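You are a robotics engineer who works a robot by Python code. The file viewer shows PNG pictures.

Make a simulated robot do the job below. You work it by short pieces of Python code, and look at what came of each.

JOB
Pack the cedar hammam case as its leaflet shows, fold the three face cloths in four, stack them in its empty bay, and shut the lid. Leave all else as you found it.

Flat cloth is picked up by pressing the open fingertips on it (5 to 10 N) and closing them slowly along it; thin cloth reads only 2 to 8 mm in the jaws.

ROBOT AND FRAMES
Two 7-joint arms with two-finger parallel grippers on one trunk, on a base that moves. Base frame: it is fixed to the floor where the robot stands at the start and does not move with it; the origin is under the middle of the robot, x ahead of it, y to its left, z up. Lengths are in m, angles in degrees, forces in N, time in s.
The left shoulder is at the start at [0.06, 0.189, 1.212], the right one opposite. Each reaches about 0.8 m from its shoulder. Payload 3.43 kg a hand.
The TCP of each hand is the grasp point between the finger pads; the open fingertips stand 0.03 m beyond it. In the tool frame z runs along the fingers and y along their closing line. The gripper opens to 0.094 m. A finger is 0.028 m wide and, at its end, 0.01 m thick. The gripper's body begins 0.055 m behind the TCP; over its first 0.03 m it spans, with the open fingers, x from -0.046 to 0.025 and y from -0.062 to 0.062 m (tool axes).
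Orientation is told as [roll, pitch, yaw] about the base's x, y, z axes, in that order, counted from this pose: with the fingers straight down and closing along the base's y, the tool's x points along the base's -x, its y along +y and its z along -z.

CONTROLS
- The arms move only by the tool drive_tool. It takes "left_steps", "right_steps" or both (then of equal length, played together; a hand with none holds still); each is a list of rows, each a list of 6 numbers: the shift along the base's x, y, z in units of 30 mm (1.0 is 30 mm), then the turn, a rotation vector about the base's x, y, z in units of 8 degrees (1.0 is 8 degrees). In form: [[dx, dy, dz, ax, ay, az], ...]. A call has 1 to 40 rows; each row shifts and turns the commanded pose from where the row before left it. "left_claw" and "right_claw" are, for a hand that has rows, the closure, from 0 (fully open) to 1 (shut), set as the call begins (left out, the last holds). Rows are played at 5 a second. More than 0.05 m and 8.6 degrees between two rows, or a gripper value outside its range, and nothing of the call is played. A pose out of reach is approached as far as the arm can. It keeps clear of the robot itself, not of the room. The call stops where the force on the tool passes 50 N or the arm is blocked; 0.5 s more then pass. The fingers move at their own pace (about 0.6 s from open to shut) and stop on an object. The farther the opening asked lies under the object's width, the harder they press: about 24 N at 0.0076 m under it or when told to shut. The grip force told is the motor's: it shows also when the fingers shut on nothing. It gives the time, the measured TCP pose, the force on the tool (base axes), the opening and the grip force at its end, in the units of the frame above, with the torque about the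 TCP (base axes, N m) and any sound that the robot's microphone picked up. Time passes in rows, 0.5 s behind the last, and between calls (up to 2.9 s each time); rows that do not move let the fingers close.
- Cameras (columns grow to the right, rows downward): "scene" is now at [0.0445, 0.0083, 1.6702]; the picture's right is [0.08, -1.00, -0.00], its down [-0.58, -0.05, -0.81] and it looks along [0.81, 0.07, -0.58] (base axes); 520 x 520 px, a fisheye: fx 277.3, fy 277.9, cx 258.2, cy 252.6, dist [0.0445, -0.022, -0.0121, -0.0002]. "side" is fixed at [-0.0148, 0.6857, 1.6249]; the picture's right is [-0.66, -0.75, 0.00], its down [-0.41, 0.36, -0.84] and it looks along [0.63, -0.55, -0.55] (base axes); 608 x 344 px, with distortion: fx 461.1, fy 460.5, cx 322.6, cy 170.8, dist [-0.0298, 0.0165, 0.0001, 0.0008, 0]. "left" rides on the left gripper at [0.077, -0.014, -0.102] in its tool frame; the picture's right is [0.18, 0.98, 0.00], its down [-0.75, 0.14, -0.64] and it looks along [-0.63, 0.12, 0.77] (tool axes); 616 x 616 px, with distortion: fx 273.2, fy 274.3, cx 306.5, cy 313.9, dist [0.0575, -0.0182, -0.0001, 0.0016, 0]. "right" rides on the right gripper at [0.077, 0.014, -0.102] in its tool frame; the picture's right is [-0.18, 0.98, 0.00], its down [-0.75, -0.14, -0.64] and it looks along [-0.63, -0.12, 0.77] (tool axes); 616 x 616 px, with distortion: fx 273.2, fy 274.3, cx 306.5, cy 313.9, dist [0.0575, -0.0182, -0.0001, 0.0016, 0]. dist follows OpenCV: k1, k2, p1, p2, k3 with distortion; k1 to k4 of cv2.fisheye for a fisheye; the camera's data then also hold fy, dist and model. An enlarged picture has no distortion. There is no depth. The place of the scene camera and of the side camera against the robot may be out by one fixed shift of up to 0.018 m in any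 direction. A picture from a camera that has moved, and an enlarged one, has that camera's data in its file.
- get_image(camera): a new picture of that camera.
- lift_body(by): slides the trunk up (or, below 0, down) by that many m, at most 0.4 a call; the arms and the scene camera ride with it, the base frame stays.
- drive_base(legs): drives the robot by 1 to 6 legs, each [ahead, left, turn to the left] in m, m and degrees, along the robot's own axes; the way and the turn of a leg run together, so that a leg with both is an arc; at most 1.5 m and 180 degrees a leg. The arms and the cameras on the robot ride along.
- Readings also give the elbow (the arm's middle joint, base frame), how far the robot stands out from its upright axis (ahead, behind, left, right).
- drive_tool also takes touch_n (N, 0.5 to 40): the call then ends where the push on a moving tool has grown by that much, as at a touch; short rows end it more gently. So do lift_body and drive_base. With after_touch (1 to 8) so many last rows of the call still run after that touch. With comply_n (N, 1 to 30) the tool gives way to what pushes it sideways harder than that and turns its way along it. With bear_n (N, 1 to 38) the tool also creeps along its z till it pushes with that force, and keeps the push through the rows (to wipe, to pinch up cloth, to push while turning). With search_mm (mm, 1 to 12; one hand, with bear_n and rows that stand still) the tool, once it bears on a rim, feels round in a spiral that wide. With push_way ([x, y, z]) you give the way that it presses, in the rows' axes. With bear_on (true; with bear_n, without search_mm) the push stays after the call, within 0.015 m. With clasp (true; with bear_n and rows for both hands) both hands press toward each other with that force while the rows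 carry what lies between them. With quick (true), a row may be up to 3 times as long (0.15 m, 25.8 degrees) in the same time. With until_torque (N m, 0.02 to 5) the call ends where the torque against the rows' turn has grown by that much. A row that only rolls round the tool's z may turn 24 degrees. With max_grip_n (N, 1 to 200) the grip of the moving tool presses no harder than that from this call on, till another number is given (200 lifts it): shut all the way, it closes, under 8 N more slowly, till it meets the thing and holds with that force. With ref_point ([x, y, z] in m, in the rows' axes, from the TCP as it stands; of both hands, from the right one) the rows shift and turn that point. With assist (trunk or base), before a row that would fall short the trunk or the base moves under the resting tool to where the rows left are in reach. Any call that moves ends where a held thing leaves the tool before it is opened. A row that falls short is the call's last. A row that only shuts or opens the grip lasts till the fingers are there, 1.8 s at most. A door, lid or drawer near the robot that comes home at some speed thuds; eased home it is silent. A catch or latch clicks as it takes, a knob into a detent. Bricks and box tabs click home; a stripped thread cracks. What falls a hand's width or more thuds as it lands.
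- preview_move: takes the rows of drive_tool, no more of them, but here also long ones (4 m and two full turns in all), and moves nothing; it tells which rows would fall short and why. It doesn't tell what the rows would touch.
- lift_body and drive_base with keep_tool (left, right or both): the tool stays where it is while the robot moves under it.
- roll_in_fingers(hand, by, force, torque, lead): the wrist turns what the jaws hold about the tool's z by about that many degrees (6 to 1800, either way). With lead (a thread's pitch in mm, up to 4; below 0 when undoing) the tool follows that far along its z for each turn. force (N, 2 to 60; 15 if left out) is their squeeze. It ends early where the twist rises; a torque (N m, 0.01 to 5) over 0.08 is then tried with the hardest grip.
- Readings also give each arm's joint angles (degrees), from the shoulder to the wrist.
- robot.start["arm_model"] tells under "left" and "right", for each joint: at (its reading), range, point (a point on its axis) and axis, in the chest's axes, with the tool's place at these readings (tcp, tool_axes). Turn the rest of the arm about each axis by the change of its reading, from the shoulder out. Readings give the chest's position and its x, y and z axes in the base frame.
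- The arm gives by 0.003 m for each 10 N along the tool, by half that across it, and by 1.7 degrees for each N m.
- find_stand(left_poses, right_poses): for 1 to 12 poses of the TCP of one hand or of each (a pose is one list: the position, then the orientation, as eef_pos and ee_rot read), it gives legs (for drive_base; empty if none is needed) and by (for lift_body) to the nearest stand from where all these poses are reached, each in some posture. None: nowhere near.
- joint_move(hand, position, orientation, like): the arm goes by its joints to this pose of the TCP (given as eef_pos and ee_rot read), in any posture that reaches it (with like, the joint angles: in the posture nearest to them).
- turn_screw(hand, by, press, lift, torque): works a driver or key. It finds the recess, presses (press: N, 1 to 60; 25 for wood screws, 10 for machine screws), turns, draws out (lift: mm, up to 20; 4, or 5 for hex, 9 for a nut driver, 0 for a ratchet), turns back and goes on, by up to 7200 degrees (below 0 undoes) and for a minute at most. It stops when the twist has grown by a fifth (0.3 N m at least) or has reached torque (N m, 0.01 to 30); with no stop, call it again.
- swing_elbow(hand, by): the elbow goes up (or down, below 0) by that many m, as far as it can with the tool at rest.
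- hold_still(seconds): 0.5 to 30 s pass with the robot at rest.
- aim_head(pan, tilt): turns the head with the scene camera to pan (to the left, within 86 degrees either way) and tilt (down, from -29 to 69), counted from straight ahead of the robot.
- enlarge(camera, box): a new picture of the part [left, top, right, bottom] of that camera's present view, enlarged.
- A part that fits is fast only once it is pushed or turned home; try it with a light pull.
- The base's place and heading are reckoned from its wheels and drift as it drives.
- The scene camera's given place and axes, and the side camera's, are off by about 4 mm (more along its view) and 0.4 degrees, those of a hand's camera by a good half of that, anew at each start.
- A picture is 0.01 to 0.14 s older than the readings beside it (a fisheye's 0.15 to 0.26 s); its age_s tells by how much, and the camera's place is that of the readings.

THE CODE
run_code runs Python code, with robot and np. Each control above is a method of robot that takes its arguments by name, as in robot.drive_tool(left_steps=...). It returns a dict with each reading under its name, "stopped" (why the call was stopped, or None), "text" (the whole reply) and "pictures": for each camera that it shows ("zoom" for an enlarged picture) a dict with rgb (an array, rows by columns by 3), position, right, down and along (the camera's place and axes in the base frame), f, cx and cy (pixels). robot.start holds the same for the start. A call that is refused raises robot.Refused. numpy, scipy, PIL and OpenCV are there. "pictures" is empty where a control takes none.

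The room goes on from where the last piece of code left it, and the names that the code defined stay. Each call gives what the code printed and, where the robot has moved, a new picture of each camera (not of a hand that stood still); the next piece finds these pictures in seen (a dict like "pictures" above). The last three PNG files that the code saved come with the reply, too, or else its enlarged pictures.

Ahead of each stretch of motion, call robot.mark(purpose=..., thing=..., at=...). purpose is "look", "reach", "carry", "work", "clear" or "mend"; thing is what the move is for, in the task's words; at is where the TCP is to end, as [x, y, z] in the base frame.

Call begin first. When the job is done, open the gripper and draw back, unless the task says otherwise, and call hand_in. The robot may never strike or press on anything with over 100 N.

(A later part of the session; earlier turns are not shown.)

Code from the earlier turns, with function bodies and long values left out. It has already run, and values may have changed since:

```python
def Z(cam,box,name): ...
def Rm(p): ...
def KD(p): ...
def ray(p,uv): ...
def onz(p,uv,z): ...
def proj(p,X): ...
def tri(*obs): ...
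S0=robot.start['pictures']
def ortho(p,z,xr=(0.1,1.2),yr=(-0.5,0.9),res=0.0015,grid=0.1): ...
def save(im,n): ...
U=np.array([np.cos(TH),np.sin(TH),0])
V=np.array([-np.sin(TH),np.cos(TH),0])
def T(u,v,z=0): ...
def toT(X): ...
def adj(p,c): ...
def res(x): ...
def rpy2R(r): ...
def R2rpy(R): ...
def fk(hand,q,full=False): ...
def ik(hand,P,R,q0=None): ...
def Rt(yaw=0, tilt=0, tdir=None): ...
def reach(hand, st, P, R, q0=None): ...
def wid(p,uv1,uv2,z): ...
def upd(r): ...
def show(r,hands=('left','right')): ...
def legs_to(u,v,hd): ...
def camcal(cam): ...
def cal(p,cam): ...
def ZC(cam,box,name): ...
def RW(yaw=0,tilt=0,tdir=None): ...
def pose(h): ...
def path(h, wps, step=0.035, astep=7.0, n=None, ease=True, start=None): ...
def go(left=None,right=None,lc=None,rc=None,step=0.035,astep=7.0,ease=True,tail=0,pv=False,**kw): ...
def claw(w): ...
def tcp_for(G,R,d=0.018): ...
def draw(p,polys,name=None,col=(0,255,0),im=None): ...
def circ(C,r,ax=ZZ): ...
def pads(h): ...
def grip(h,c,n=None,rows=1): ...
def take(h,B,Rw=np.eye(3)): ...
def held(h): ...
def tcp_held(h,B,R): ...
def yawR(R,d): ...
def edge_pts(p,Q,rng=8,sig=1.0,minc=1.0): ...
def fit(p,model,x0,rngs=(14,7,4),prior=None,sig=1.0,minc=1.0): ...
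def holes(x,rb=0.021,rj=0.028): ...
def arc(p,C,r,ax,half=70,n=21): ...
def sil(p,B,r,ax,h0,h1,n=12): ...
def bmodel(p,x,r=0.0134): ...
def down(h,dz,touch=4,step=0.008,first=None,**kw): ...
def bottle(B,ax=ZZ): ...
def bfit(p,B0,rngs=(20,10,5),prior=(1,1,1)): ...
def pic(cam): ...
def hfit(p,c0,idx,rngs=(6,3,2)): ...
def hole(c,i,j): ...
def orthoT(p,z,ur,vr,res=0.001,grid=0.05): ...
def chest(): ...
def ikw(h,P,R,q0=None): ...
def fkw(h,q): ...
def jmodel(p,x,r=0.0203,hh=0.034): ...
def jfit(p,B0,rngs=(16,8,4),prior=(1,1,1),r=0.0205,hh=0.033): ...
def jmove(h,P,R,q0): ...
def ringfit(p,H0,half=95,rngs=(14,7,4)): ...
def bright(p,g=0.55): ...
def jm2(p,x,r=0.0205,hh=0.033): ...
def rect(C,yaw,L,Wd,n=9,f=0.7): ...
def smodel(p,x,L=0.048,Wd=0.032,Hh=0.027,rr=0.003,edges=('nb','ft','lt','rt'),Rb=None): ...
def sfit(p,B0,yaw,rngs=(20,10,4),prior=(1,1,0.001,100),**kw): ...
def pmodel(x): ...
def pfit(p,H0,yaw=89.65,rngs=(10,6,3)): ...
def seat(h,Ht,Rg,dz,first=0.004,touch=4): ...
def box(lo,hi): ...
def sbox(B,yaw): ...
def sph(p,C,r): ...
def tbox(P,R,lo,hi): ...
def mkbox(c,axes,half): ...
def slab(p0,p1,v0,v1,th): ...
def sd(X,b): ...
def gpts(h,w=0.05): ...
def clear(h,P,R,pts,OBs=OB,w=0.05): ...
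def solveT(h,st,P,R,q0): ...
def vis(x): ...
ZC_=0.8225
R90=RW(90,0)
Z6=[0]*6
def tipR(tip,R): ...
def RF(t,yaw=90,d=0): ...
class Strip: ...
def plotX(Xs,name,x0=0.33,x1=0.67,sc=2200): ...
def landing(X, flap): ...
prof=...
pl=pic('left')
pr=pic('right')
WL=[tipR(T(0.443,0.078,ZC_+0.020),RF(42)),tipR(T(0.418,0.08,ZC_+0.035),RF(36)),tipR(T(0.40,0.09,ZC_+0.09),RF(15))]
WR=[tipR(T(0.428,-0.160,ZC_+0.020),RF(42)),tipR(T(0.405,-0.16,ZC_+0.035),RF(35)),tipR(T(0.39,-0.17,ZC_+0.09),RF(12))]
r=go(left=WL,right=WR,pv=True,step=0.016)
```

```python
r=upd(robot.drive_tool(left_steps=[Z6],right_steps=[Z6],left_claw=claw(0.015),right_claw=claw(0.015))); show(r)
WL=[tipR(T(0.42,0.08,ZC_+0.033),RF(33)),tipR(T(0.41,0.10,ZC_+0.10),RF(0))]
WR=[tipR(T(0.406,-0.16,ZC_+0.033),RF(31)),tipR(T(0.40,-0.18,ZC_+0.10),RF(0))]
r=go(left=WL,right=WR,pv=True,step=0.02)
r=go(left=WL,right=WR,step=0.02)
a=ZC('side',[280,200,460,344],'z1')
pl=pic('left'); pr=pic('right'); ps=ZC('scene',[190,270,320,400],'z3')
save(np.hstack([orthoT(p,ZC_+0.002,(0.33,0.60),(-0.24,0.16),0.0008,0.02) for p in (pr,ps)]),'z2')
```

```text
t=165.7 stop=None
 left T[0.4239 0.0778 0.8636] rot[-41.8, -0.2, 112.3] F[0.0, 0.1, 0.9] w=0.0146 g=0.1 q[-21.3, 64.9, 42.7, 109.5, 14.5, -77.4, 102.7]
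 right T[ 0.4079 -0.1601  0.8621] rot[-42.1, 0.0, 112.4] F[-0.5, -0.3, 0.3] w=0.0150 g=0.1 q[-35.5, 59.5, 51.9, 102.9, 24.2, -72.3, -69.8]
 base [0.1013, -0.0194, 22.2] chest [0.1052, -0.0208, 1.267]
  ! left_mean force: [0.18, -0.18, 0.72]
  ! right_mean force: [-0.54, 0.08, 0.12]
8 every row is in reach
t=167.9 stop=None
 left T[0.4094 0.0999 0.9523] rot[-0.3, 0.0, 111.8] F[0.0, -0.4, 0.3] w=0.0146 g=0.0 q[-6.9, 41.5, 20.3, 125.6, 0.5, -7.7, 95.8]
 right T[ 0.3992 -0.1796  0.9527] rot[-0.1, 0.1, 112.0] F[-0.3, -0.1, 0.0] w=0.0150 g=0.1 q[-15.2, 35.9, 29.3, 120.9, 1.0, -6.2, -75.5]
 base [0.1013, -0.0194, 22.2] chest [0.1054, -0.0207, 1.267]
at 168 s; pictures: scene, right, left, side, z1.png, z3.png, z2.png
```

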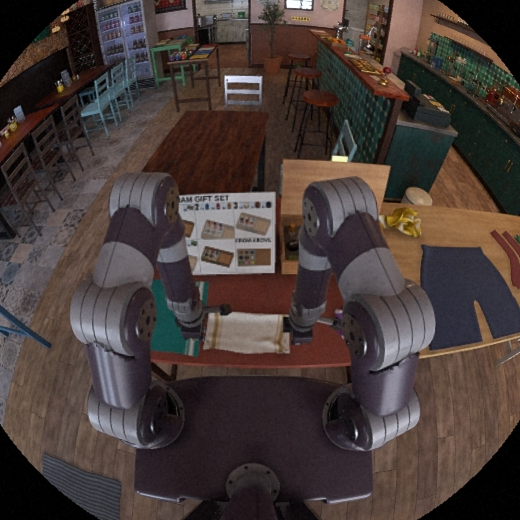

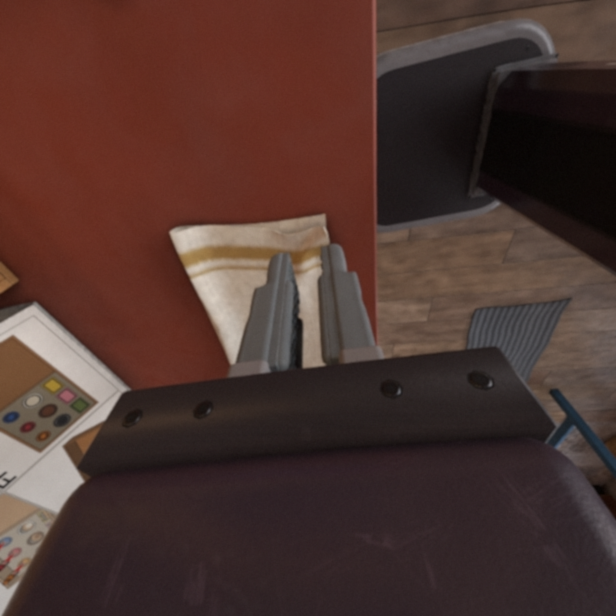

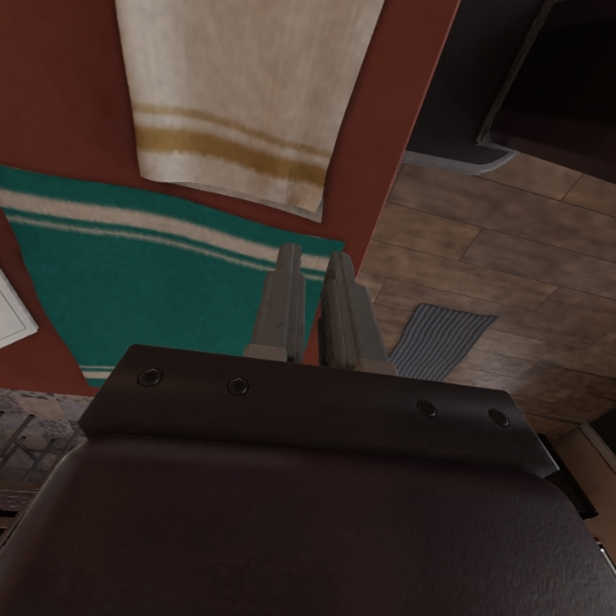

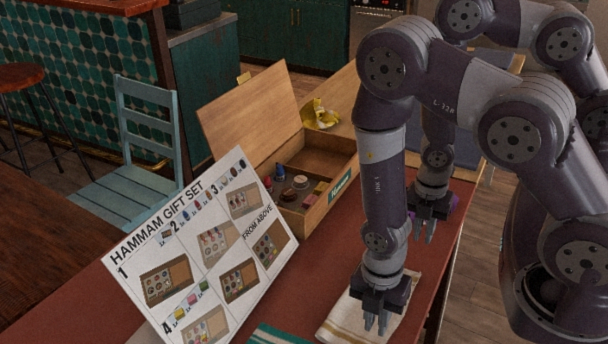

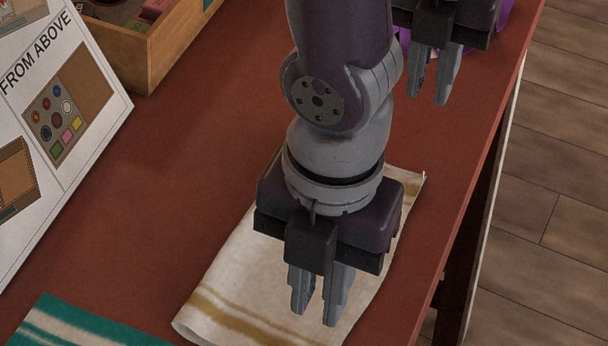

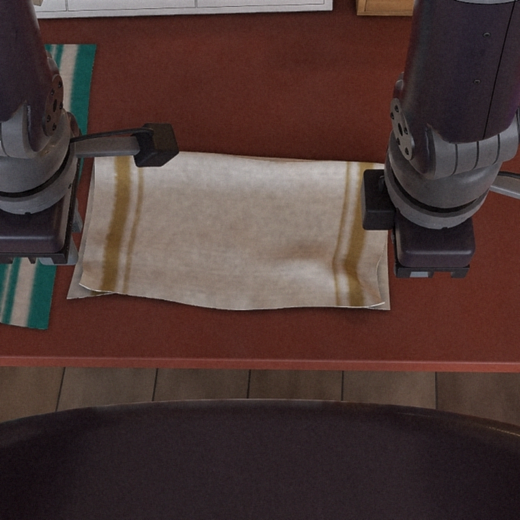

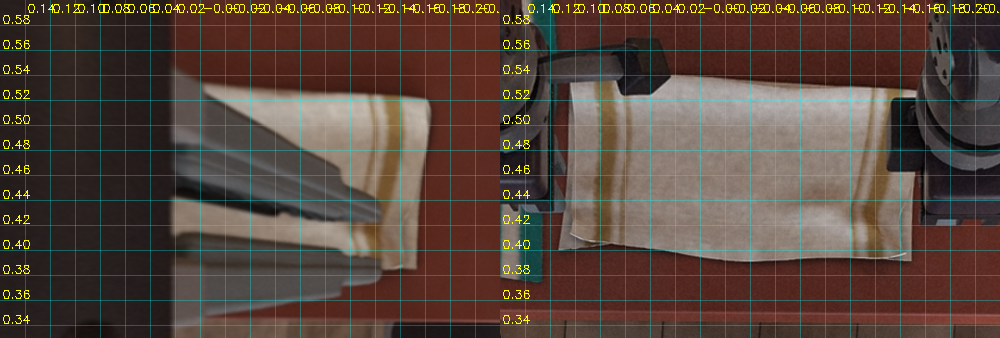

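```python
def fprof(D,end,hend=0.019,tl=42):
    # tip path (distance from the free end, height, lean) for a fold whose pinch starts D from the free end
    a=D-end; Hh=0.44*a
    return [(D,0,0),(D-0.07*a,0.40*Hh,0.2*tl),(D-0.26*a,0.84*Hh,0.6*tl),(D-0.47*a,Hh,0.9*tl),(D-0.68*a,0.86*Hh,tl),(D-0.87*a,0.5*Hh+0.003,tl),(end,hend,tl)]
ims=[]
for Lg in (0.014,0.022):
    s=Strip(0.24,0.38,Lg); pf=[(0.38+x,h,t) for x,h,t in fprof(0.24,0.05)]; Xs=[s.run(pf[i:i+3]) for i in (0,2,4)]
    print(Lg,landing(Xs[-1],0.036)); ims.append(plotX(Xs,None))
save(np.vstack(ims),'z1')
print(toT(onz(pl,[(139,177),(321,222),(319,208),(230,196),(230,190)],ZC_+0.003)),toT(onz(pr,[(170,232),(326,214),(250,221)],ZC_+0.003)))
R2=RW(-3,0)
g2=T(0.464,0.073,0.885)
robot.mark(purpose='reach',thing='cream face cloth',at=list(g2-[0,0,0.03]))
WL=[(T(0.44,0.22,0.99),R90),(T(0.50,0.33,1.0),R90)]; WR=[(T(0.43,-0.08,0.95),RW(50,0)),(T(0.46,0.05,0.915),RW(5,0)),(g2,R2)]
r=go(left=WL,right=WR,pv=True)
assert 'every row' in r['text']
r=go(left=WL,right=WR,rc=claw(0.042),lc=claw(0.034))
pr=pic('right')
save(orthoT(pr,ZC_+0.003,(0.36,0.58),(-0.06,0.16),0.0004,0.02),'z2')
```

```text
0.014 (np.float64(0.3721878922556471), np.float64(0.5099025058971685))
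0.022 (np.float64(0.3688700648733498), np.float64(0.5038796384012665))
[[0.5416 0.1017 0.8255]
 [0.399  0.1082 0.8255]
 [0.4031 0.0974 0.8255]
 [0.4743 0.1018 0.8255]
 [0.4743 0.0973 0.8255]] [[ 0.5192 -0.1812  0.8255]
 [ 0.3841 -0.1723  0.8255]
 [ 0.4482 -0.1783  0.8255]]
15 every row is in reach
t=172.0 stop=None
 left T[0.5002 0.3305 0.9989] rot[0.0, 0.1, 112.3] F[0.4, -0.1, 0.3] w=0.0337 g=0.0 q[29.3, 47.4, 6.1, 103.3, 0.2, 23.1, 60.4]
 right T[0.4643 0.0729 0.8848] rot[0.1, -0.2, 19.4] F[-0.1, -0.1, -0.1] w=0.0422 g=0.1 q[-45.3, 64.3, 17.3, 74.5, -0.2, 23.6, 48.5]
 base [0.1013, -0.0194, 22.2] chest [0.1049, -0.0186, 1.2662]
at 172 s; pictures: scene, right, left, side, z1.png, z2.png
```

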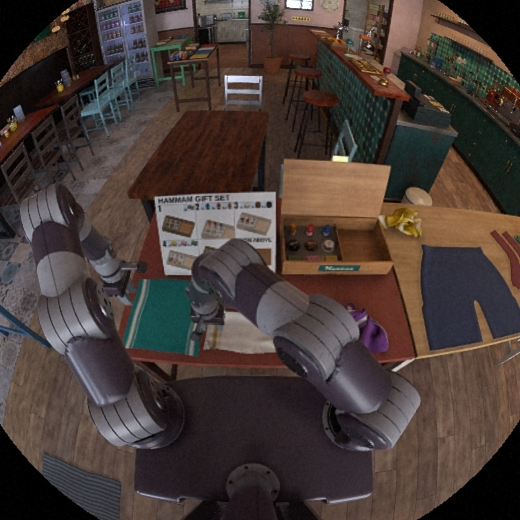

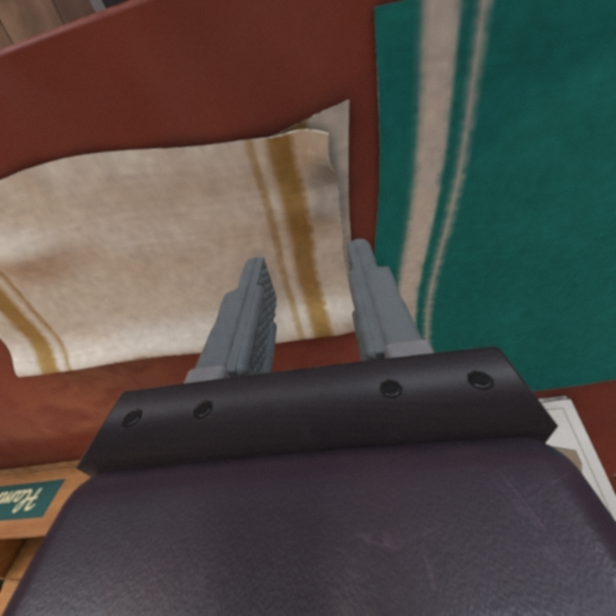

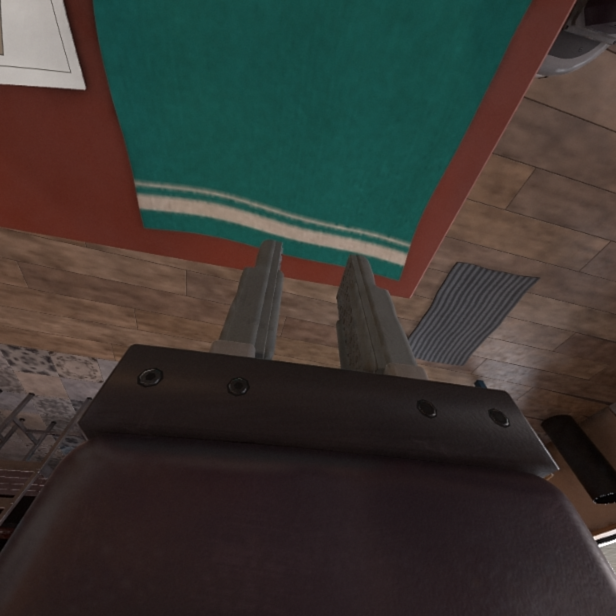

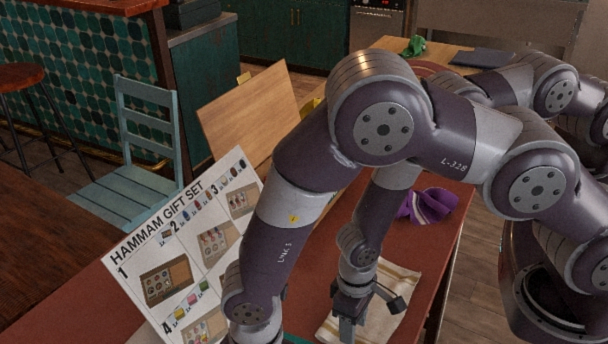

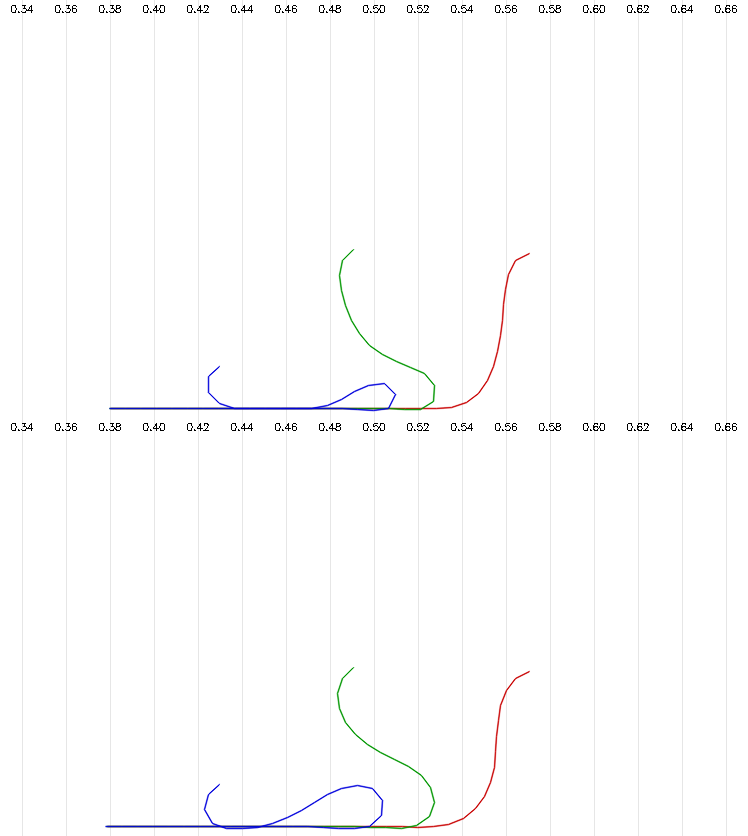

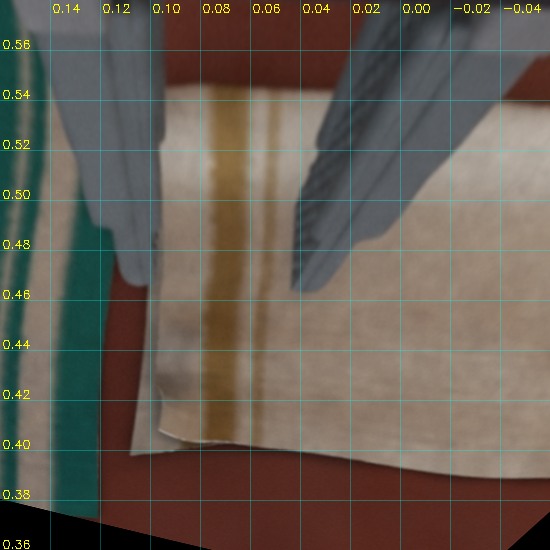

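```python
def pinch(hs,n=7,g=20,rows=4,rows2=7):
    r=upd(robot.drive_tool(**{h+'_steps':[Z6]*rows for h in hs},bear_n=n)); show(r,hs)
    A={h+'_steps':[Z6]*rows2 for h in hs}; A.update({h+'_claw':1.0 for h in hs})
    r=upd(robot.drive_tool(**A,bear_n=n,max_grip_n=g)); show(r,hs); return r
r=go(right=[(T(0.467,0.071,0.859),R2)],step=0.015)
r=pinch(['right'])
b=ZC('right',[186,100,426,340],'z1'); a=ZC('side',[290,240,450,344],'z2')
```

```text
t=173.0 stop=None
 right T[0.4674 0.0714 0.8595] rot[-0.1, 0.0, 18.9] F[-0.5, -0.1, 0.1] w=0.0422 g=0.0 q[-44.8, 69.1, 16.9, 70.6, -0.2, 23.3, 48.6]
 base [0.1013, -0.0194, 22.2] chest [0.105, -0.0185, 1.2662]
t=174.0 stop=None
 right T[0.4671 0.0713 0.8532] rot[0.1, -0.1, 18.9] F[-0.7, -2.0, 8.6] w=0.0418 g=0.1 q[-44.8, 70.3, 16.8, 69.6, 0.0, 23.1, 48.3]
 base [0.1013, -0.0195, 22.2] chest [0.1044, -0.0196, 1.2666]
  ! left_mean force: [0.44, 0.01, 0.13]
  ! right_mean force: [-0.31, -0.32, 2.34]
t=176.8 stop=None
 right T[0.4677 0.0715 0.8533] rot[0.2, 0.0, 19.0] F[0.0, -0.9, 7.3] w=0.0024 g=23.7 q[-44.7, 70.2, 16.8, 69.6, 0.5, 23.1, 47.7]
 base [0.1013, -0.0194, 22.2] chest [0.1046, -0.0193, 1.2664]
  ! left_mean force: [0.52, 0.04, 0.08]
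  ! right_mean force: [0.1, -0.85, 6.95]
at 177 s; pictures: scene, right, side, z1.png, z2.png
```

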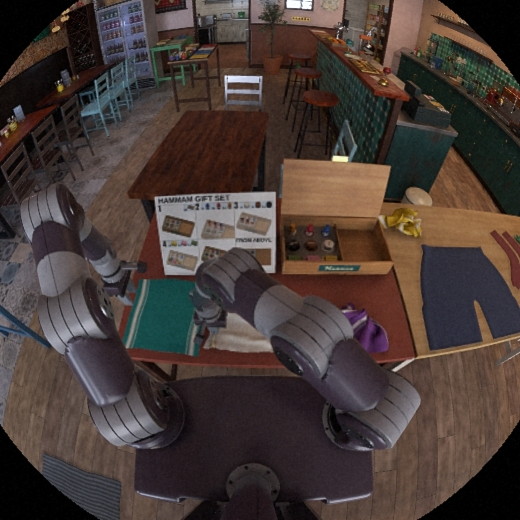

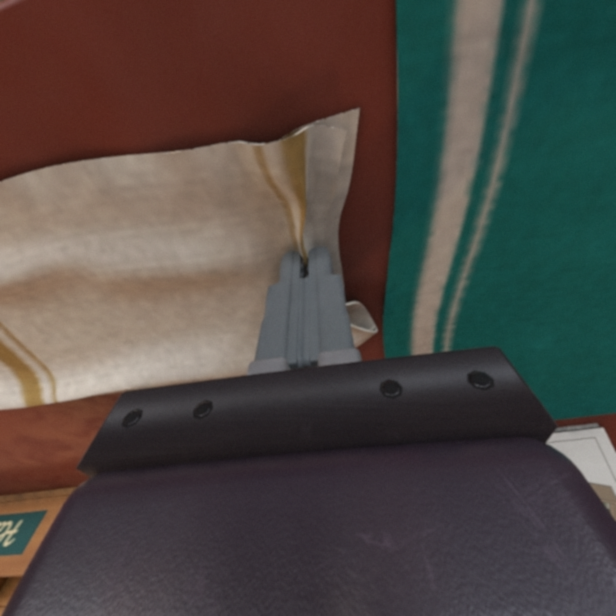

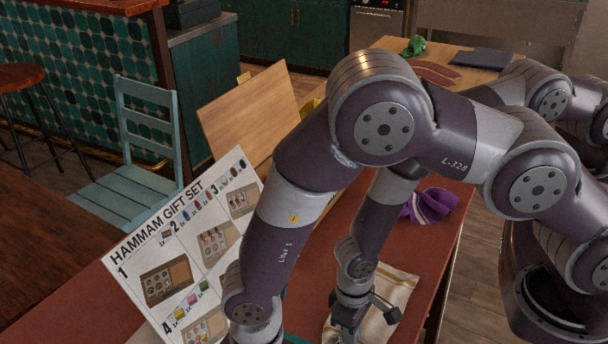

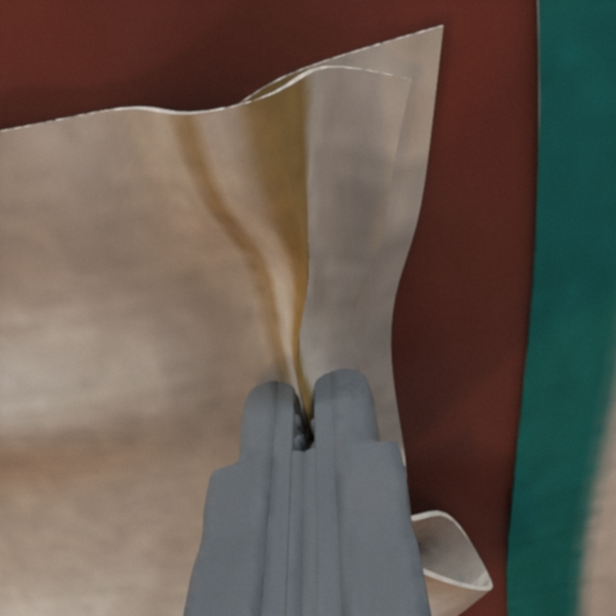

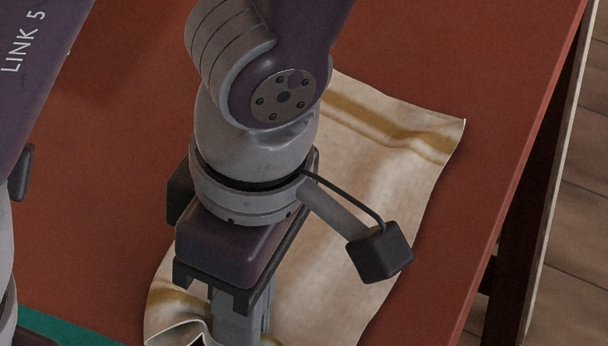

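```python
print(toT(onz(a,(466,119),ZC_)),toT(onz(cal(S0['side'],'side'),(280+425*180/608-0,200+(172+0)*144/346),ZC_)))
pr=pic('right'); save(orthoT(pr,ZC_+0.003,(0.34,0.60),(-0.22,0.16),0.0006,0.02),'z2')
def foldpath(P0,Pend,D,end,yaw,hend=0.019,tl=42,zb=None):
    # P0: pinch point, Pend: middle of the free end (table points); lean is toward the pinch's start
    e=(np.array(P0)-np.array(Pend))[:2]; Dh=np.linalg.norm(e); e/=Dh; e=np.r_[e,0]; d=np.degrees(np.arctan2(e@V,e@U))
    a=Dh-end; Hh=0.48*(D-end); zb=ZC_ if zb is None else zb
    pf=[(Dh-0.07*a,0.40*Hh,0.2*tl),(Dh-0.26*a,0.84*Hh,0.6*tl),(Dh-0.47*a,Hh,0.9*tl),(Dh-0.68*a,0.86*Hh,tl),(Dh-0.87*a,0.5*Hh+0.004,tl),(end,hend,tl)]
    return [tipR(np.r_[(np.array(Pend)+x*e)[:2],zb+h],RW(yaw,t,d)) for x,h,t in pf]
W=foldpath(pose('right')[0],T(0.452,-0.166),0.235,0.058,-3,hend=0.022)
robot.mark(purpose='work',thing='cream face cloth',at=list(W[-1][0]))
r=go(right=W,pv=True,step=0.016)
r=go(right=W[:2],step=0.016)
b=ZC('right',[136,60,476,400],'z1'); a=ZC('side',[290,220,450,344],'z3')
```

```text
[ 0.3931 -0.154   0.8225] [ 0.4259 -0.1536  0.8225]
17 every row is in reach
t=178.7 stop=None
 right T[0.464  0.0124 0.9186] rot[24.7, -0.2, 19.1] F[-0.7, -0.1, 0.0] w=0.0024 g=23.9 q[-29.1, 27.8, 71.9, 59.4, 72.7, 21.6, -36.5]
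 base [0.1013, -0.0194, 22.2] chest [0.1051, -0.0194, 1.2663]
at 179 s; pictures: scene, right, side, z2.png, z1.png, z3.png
```

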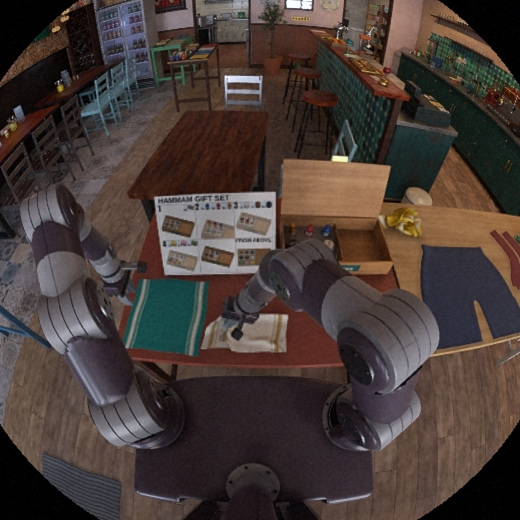

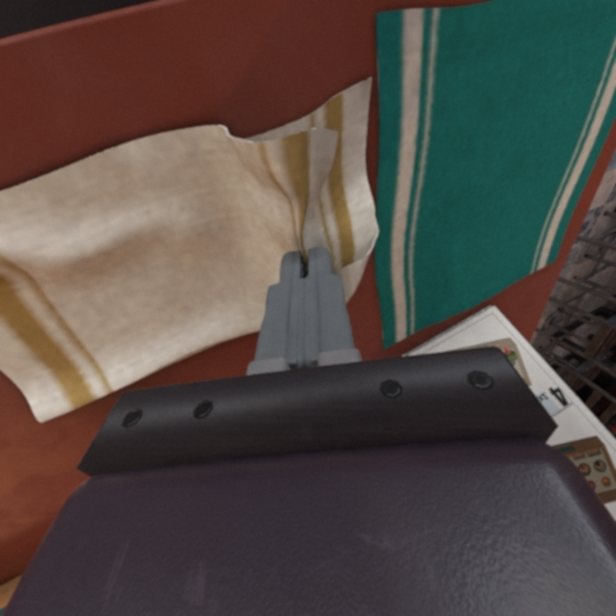

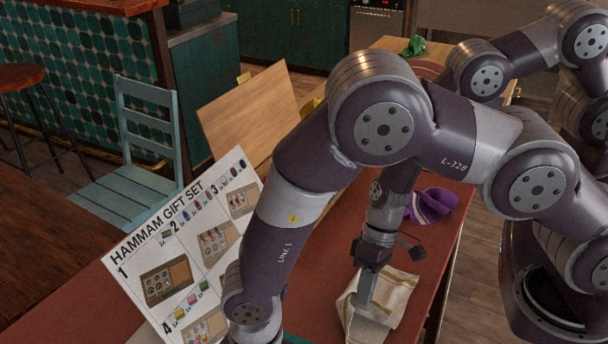

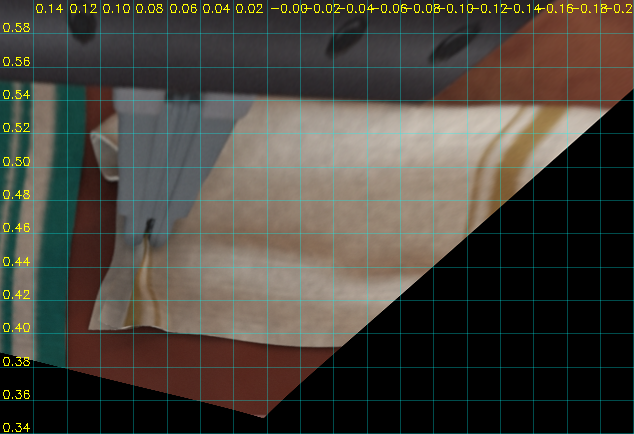

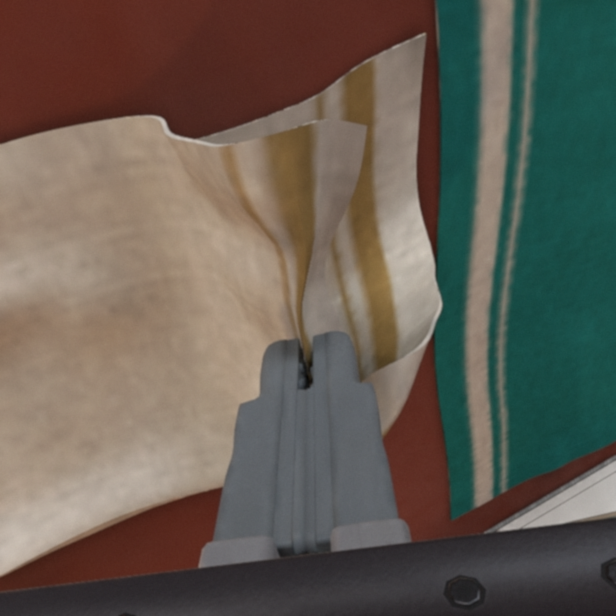

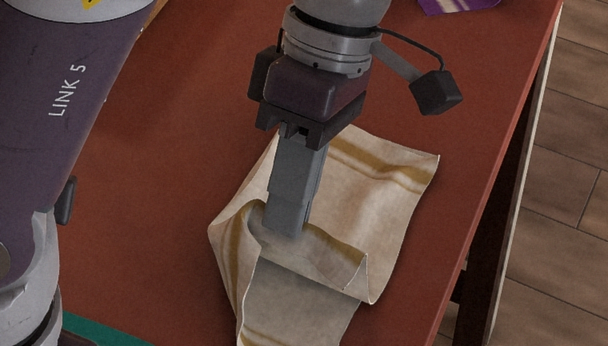

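```python
robot.mark(purpose='mend',thing='cream face cloth',at=list(T(0.467,0.074,0.856)))
r=go(right=[(W[0][0]+0.004*V,W[0][1]),(T(0.467,0.077,0.866),R2),(T(0.467,0.076,0.8565),R2)],step=0.016)
r=grip('right',claw(0.036),rows=2)
r=go(right=[(T(0.467,0.074,0.885),R2),(T(0.46,0.03,0.93),R2)],step=0.025)
pr=pic('right'); a=ZC('side',[290,220,450,344],'z3'); ps=ZC('scene',[190,270,320,400],'z1')
save(orthoT(pr,ZC_+0.003,(0.34,0.60),(-0.22,0.16),0.0006,0.02),'z2')
```

```text
t=180.6 stop=None
 right T[0.4667 0.0751 0.8563] rot[0.1, 0.2, 19.4] F[-0.6, 0.3, 0.2] w=0.0024 g=24.3 q[-45.1, 73.3, 9.4, 74.6, 0.5, 22.7, 47.7]
 base [0.1013, -0.0195, 22.2] chest [0.105, -0.0189, 1.2663]
t=181.3 stop=None
 right T[0.4665 0.0752 0.8563] rot[0.1, 0.2, 19.4] F[-0.9, 0.1, 0.2] w=0.0364 g=0.2 q[-45.1, 73.3, 9.4, 74.6, 0.5, 22.8, 47.6]
 base [0.1013, -0.0194, 22.2] chest [0.1049, -0.0186, 1.2665]
  ! left_mean force: [0.4, 0.01, -0.03]
  ! right_mean force: [-0.71, -0.03, 0.14]
t=182.8 stop=None
 right T[0.46 0.03 0.93] rot[0.2, 0.2, 19.0] F[-0.2, -0.1, -0.2] w=0.0364 g=0.1 q[-41.4, 55.9, 13.4, 91.4, 0.8, 19.2, 44.1]
 base [0.1013, -0.0194, 22.2] chest [0.1049, -0.0188, 1.2665]
at 183 s; pictures: scene, right, side, z3.png, z1.png, z2.png
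```

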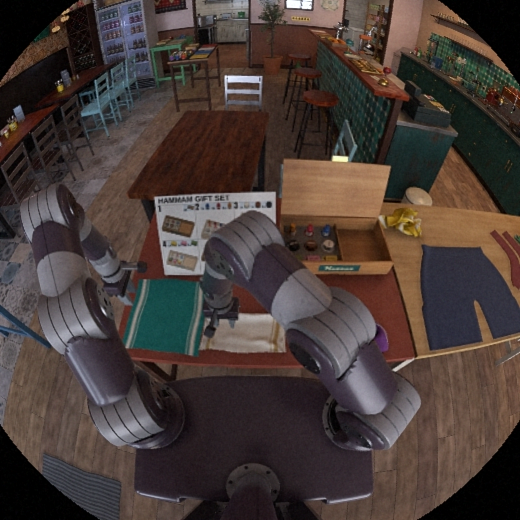

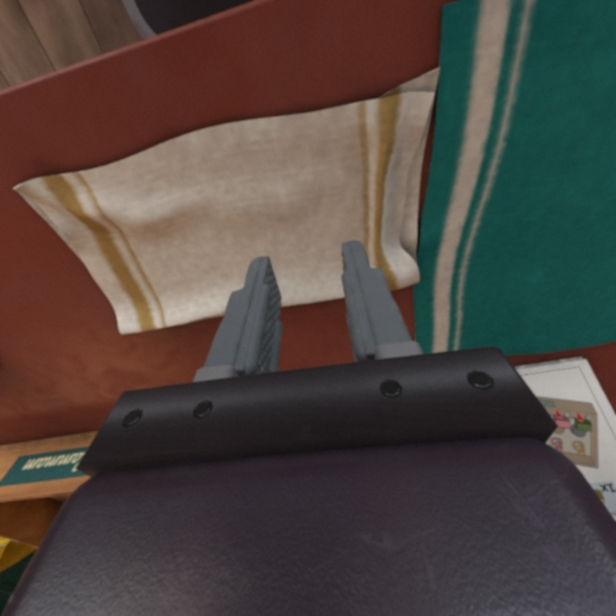

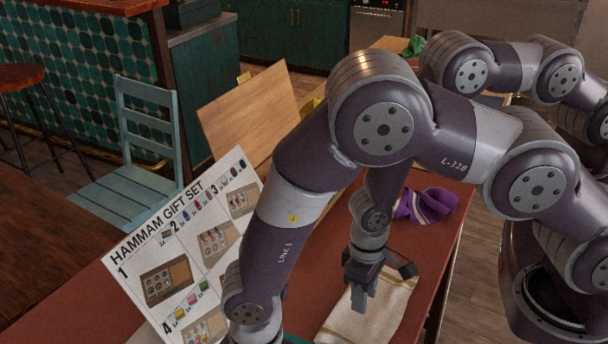

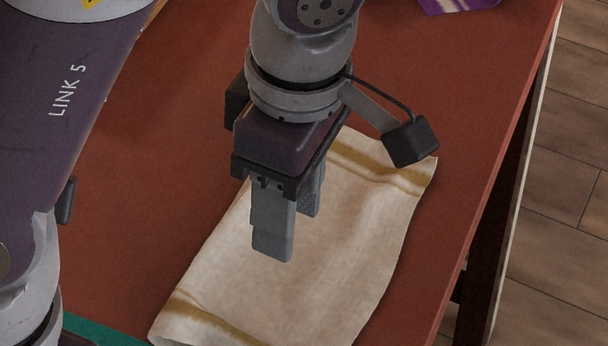

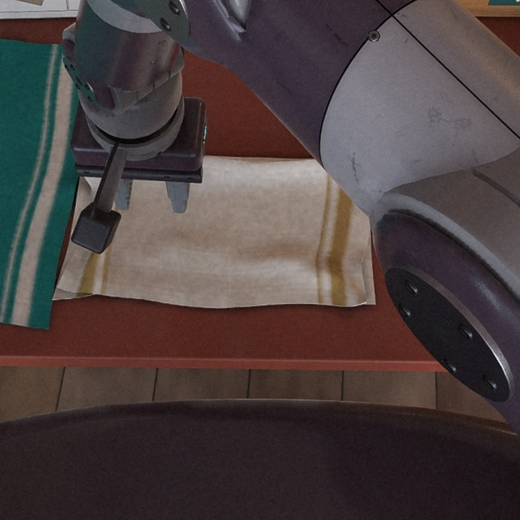

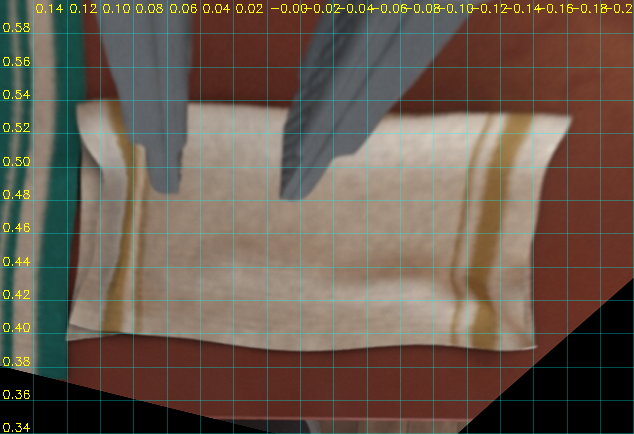

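```python
R2=RW(-3,0)
g2=T(0.461,-0.143,0.885)
robot.mark(purpose='reach',thing='cream face cloth',at=list(g2-[0,0,0.03]))
WR=[(T(0.47,-0.2,0.99),RW(0,0)),(T(0.46,-0.42,1.0),RW(0,0))]; WL=[(T(0.48,0.15,0.99),RW(55,0)),(T(0.465,-0.08,0.93),RW(5,0)),(g2,R2)]
r=go(left=WL,right=WR,pv=True)
assert 'every row' in r['text']
r=go(left=WL,right=WR,lc=claw(0.048))
pl=pic('left')
save(orthoT(pl,ZC_+0.001,(0.36,0.58),(-0.22,0.0),0.0004,0.02),'z2')
```

```text
16 every row is in reach
t=187.2 stop=None
 left T[ 0.4607 -0.1429  0.8859] rot[0.3, 0.1, 19.2] F[0.6, -0.1, -0.2] w=0.0476 g=0.0 q[-41.4, 64.1, 11.6, 88.0, -0.6, 16.4, 38.7]
 right T[ 0.4603 -0.4192  1.0003] rot[0.1, -0.2, 22.4] F[-0.7, -0.1, 0.5] w=0.0364 g=0.1 q[29.1, 36.4, 18.8, 108.7, 0.6, 16.0, -29.6]
 base [0.1013, -0.0195, 22.2] chest [0.1062, -0.0222, 1.2665]
at 187 s; pictures: scene, right, left, side, z2.png
```

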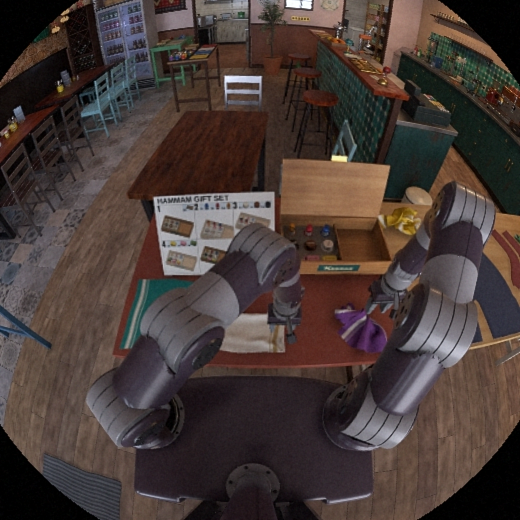

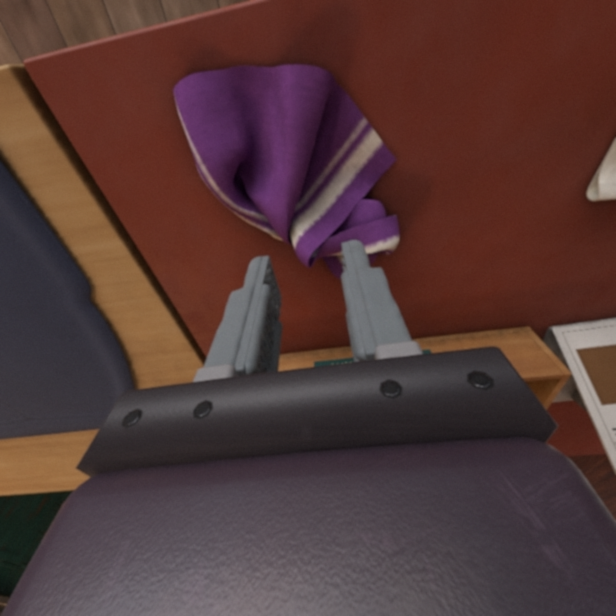

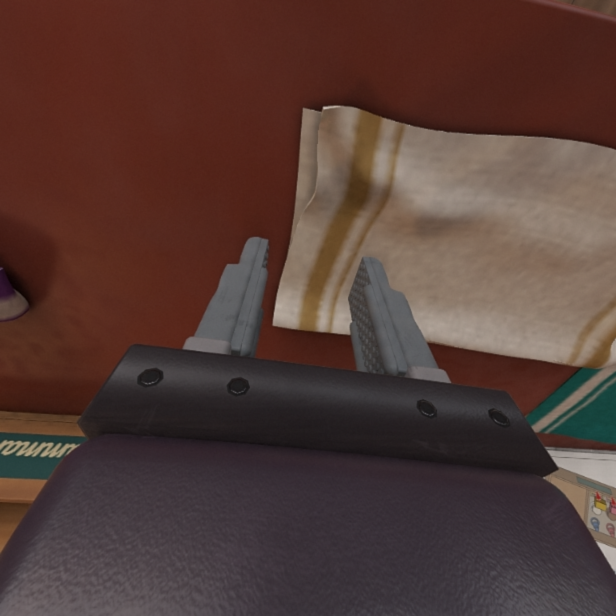

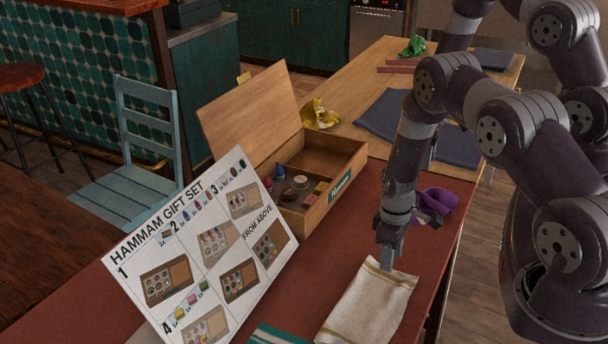

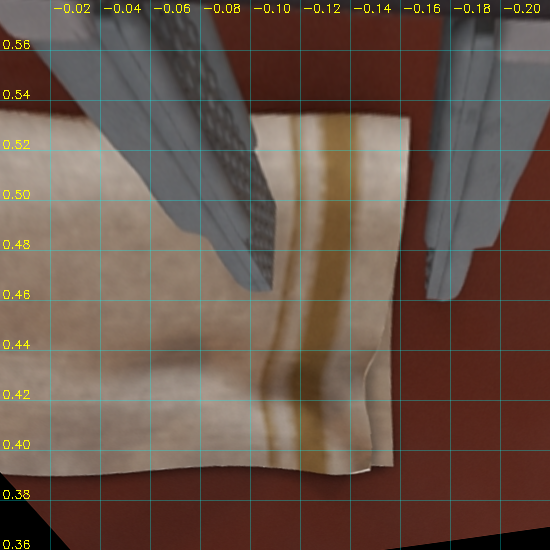

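```python
r=go(left=[(T(0.458,-0.1355,0.858),R2)],step=0.015)
r=upd(robot.drive_tool(left_steps=[Z6]*4,bear_n=7)); show(r,['left'])
a=ZC('left',[190,140,430,380],'z1')
e=R2[:,1]*0.0105/0.03
rows=[[float(e[0]),float(e[1]),0,0,0,0]]*2+[Z6]*4
r=upd(robot.drive_tool(left_steps=rows,left_claw=1.0,bear_n=7,max_grip_n=20)); show(r,['left'])
b=ZC('left',[170,60,450,340],'z2'); a=ZC('side',[330,220,450,320],'z3')
```

```text
t=188.1 stop=None
 left T[ 0.4582 -0.1358  0.8578] rot[-0.1, -0.3, 19.2] F[0.3, 0.0, 0.3] w=0.0476 g=0.0 q[-40.8, 67.7, 12.8, 86.1, -0.5, 13.0, 38.0]
 base [0.1013, -0.0194, 22.2] chest [0.1063, -0.0224, 1.2665]
t=189.1 stop=None
 left T[ 0.4577 -0.1359  0.8527] rot[0.1, -0.3, 19.2] F[0.0, 0.8, 8.3] w=0.0476 g=0.1 q[-40.9, 68.7, 12.8, 85.1, -1.2, 13.1, 38.9]
 base [0.1013, -0.0194, 22.2] chest [0.1054, -0.0228, 1.2665]
  ! left_mean force: [0.41, 0.22, 1.91]
  ! right_mean force: [-0.56, 0.01, 0.19]
t=190.7 stop=None
 left T[ 0.4593 -0.1157  0.8528] rot[-0.2, -0.2, 19.3] F[0.4, -0.9, 7.7] w=0.0037 g=20.1 q[-38.4, 67.3, 14.2, 87.4, 0.2, 10.7, 35.0]
 base [0.1013, -0.0195, 22.2] chest [0.1056, -0.0231, 1.2663]
  ! left_mean force: [0.53, -0.53, 7.03]
  ! right_mean force: [-0.35, -0.3, 0.15]
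at 191 s; pictures: scene, left, side, z1.png, z2.png, z3.png
```

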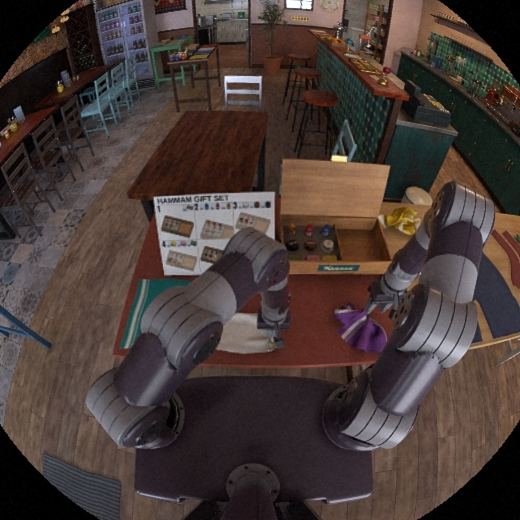

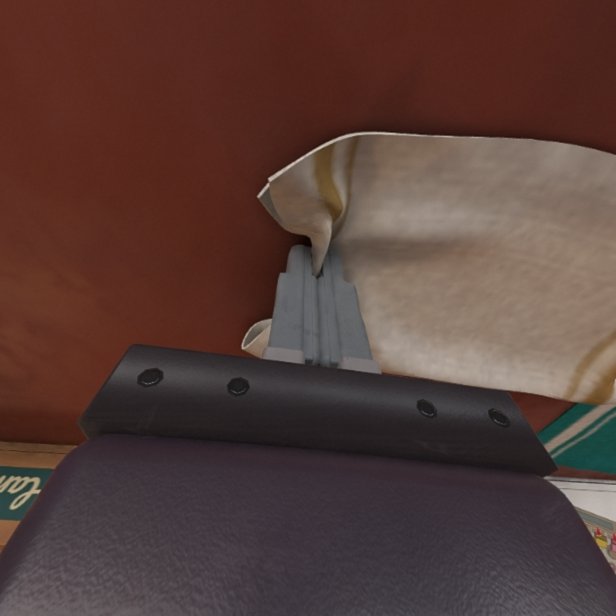

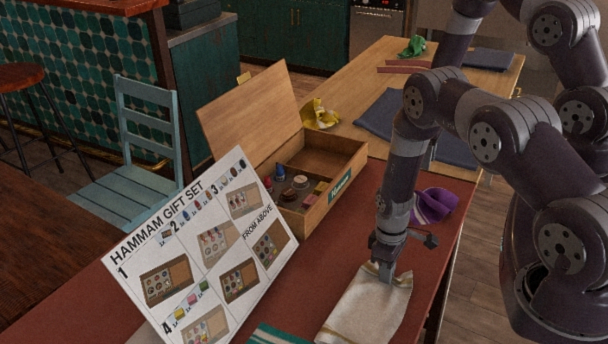

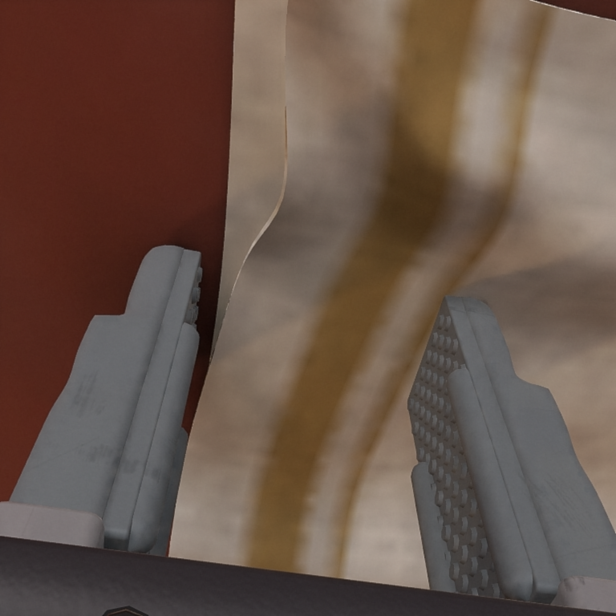

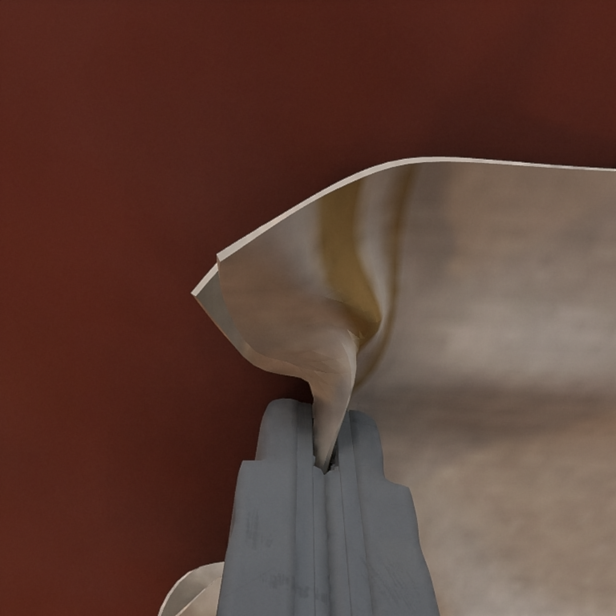

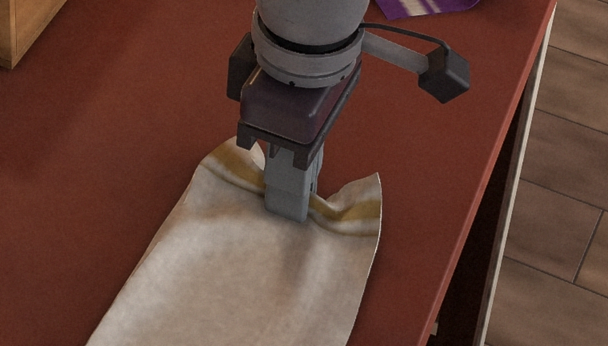

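```python
W=foldpath(pose('left')[0],T(0.468,0.112),0.228,0.056,-3,hend=0.024)
robot.mark(purpose='work',thing='cream face cloth',at=list(W[-1][0]))
r=go(left=W,pv=True,step=0.016)
assert 'every row' in r['text']
r=go(left=W[:3],step=0.016)
b=ZC('left',[136,60,476,400],'z1'); a=ZC('side',[290,220,450,344],'z3')
```

```text
17 every row is in reach
t=193.3 stop=None
 left T[ 0.4623 -0.0155  0.9266] rot[-37.7, -0.6, 19.6] F[-0.5, 1.1, -0.3] w=0.0037 g=20.8 q[-3.7, 24.2, 79.5, 60.5, 72.1, 40.0, -66.1]
 base [0.1013, -0.0194, 22.2] chest [0.106, -0.0217, 1.2663]
at 193 s; pictures: scene, left, side, z1.png, z3.png
```

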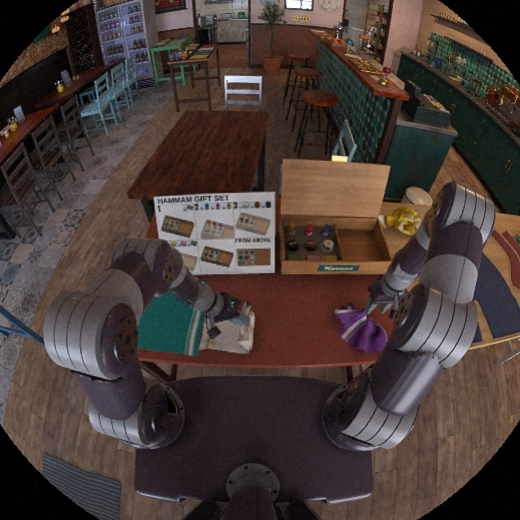

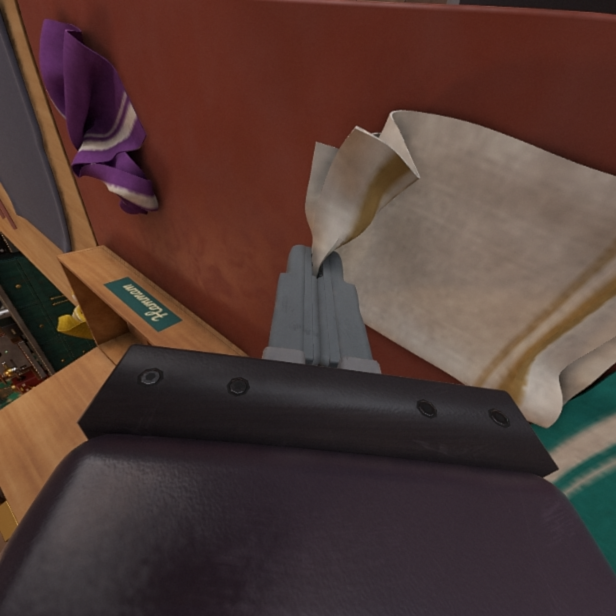

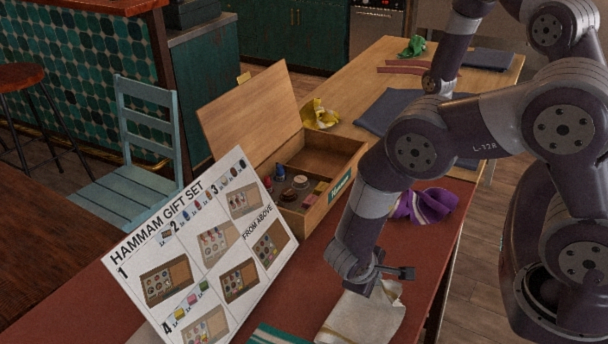

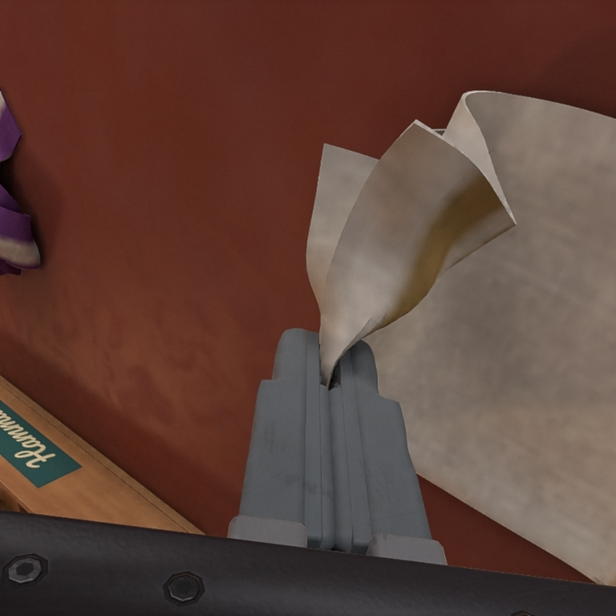

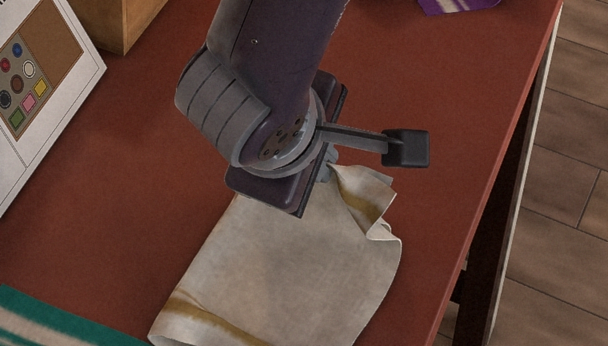

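```python
ps=ZC('scene',[190,285,280,375],'z1'); a=ZC('side',[355,255,425,325],'z2')
```

```text
at 194 s; pictures: z1.png, z2.png
```

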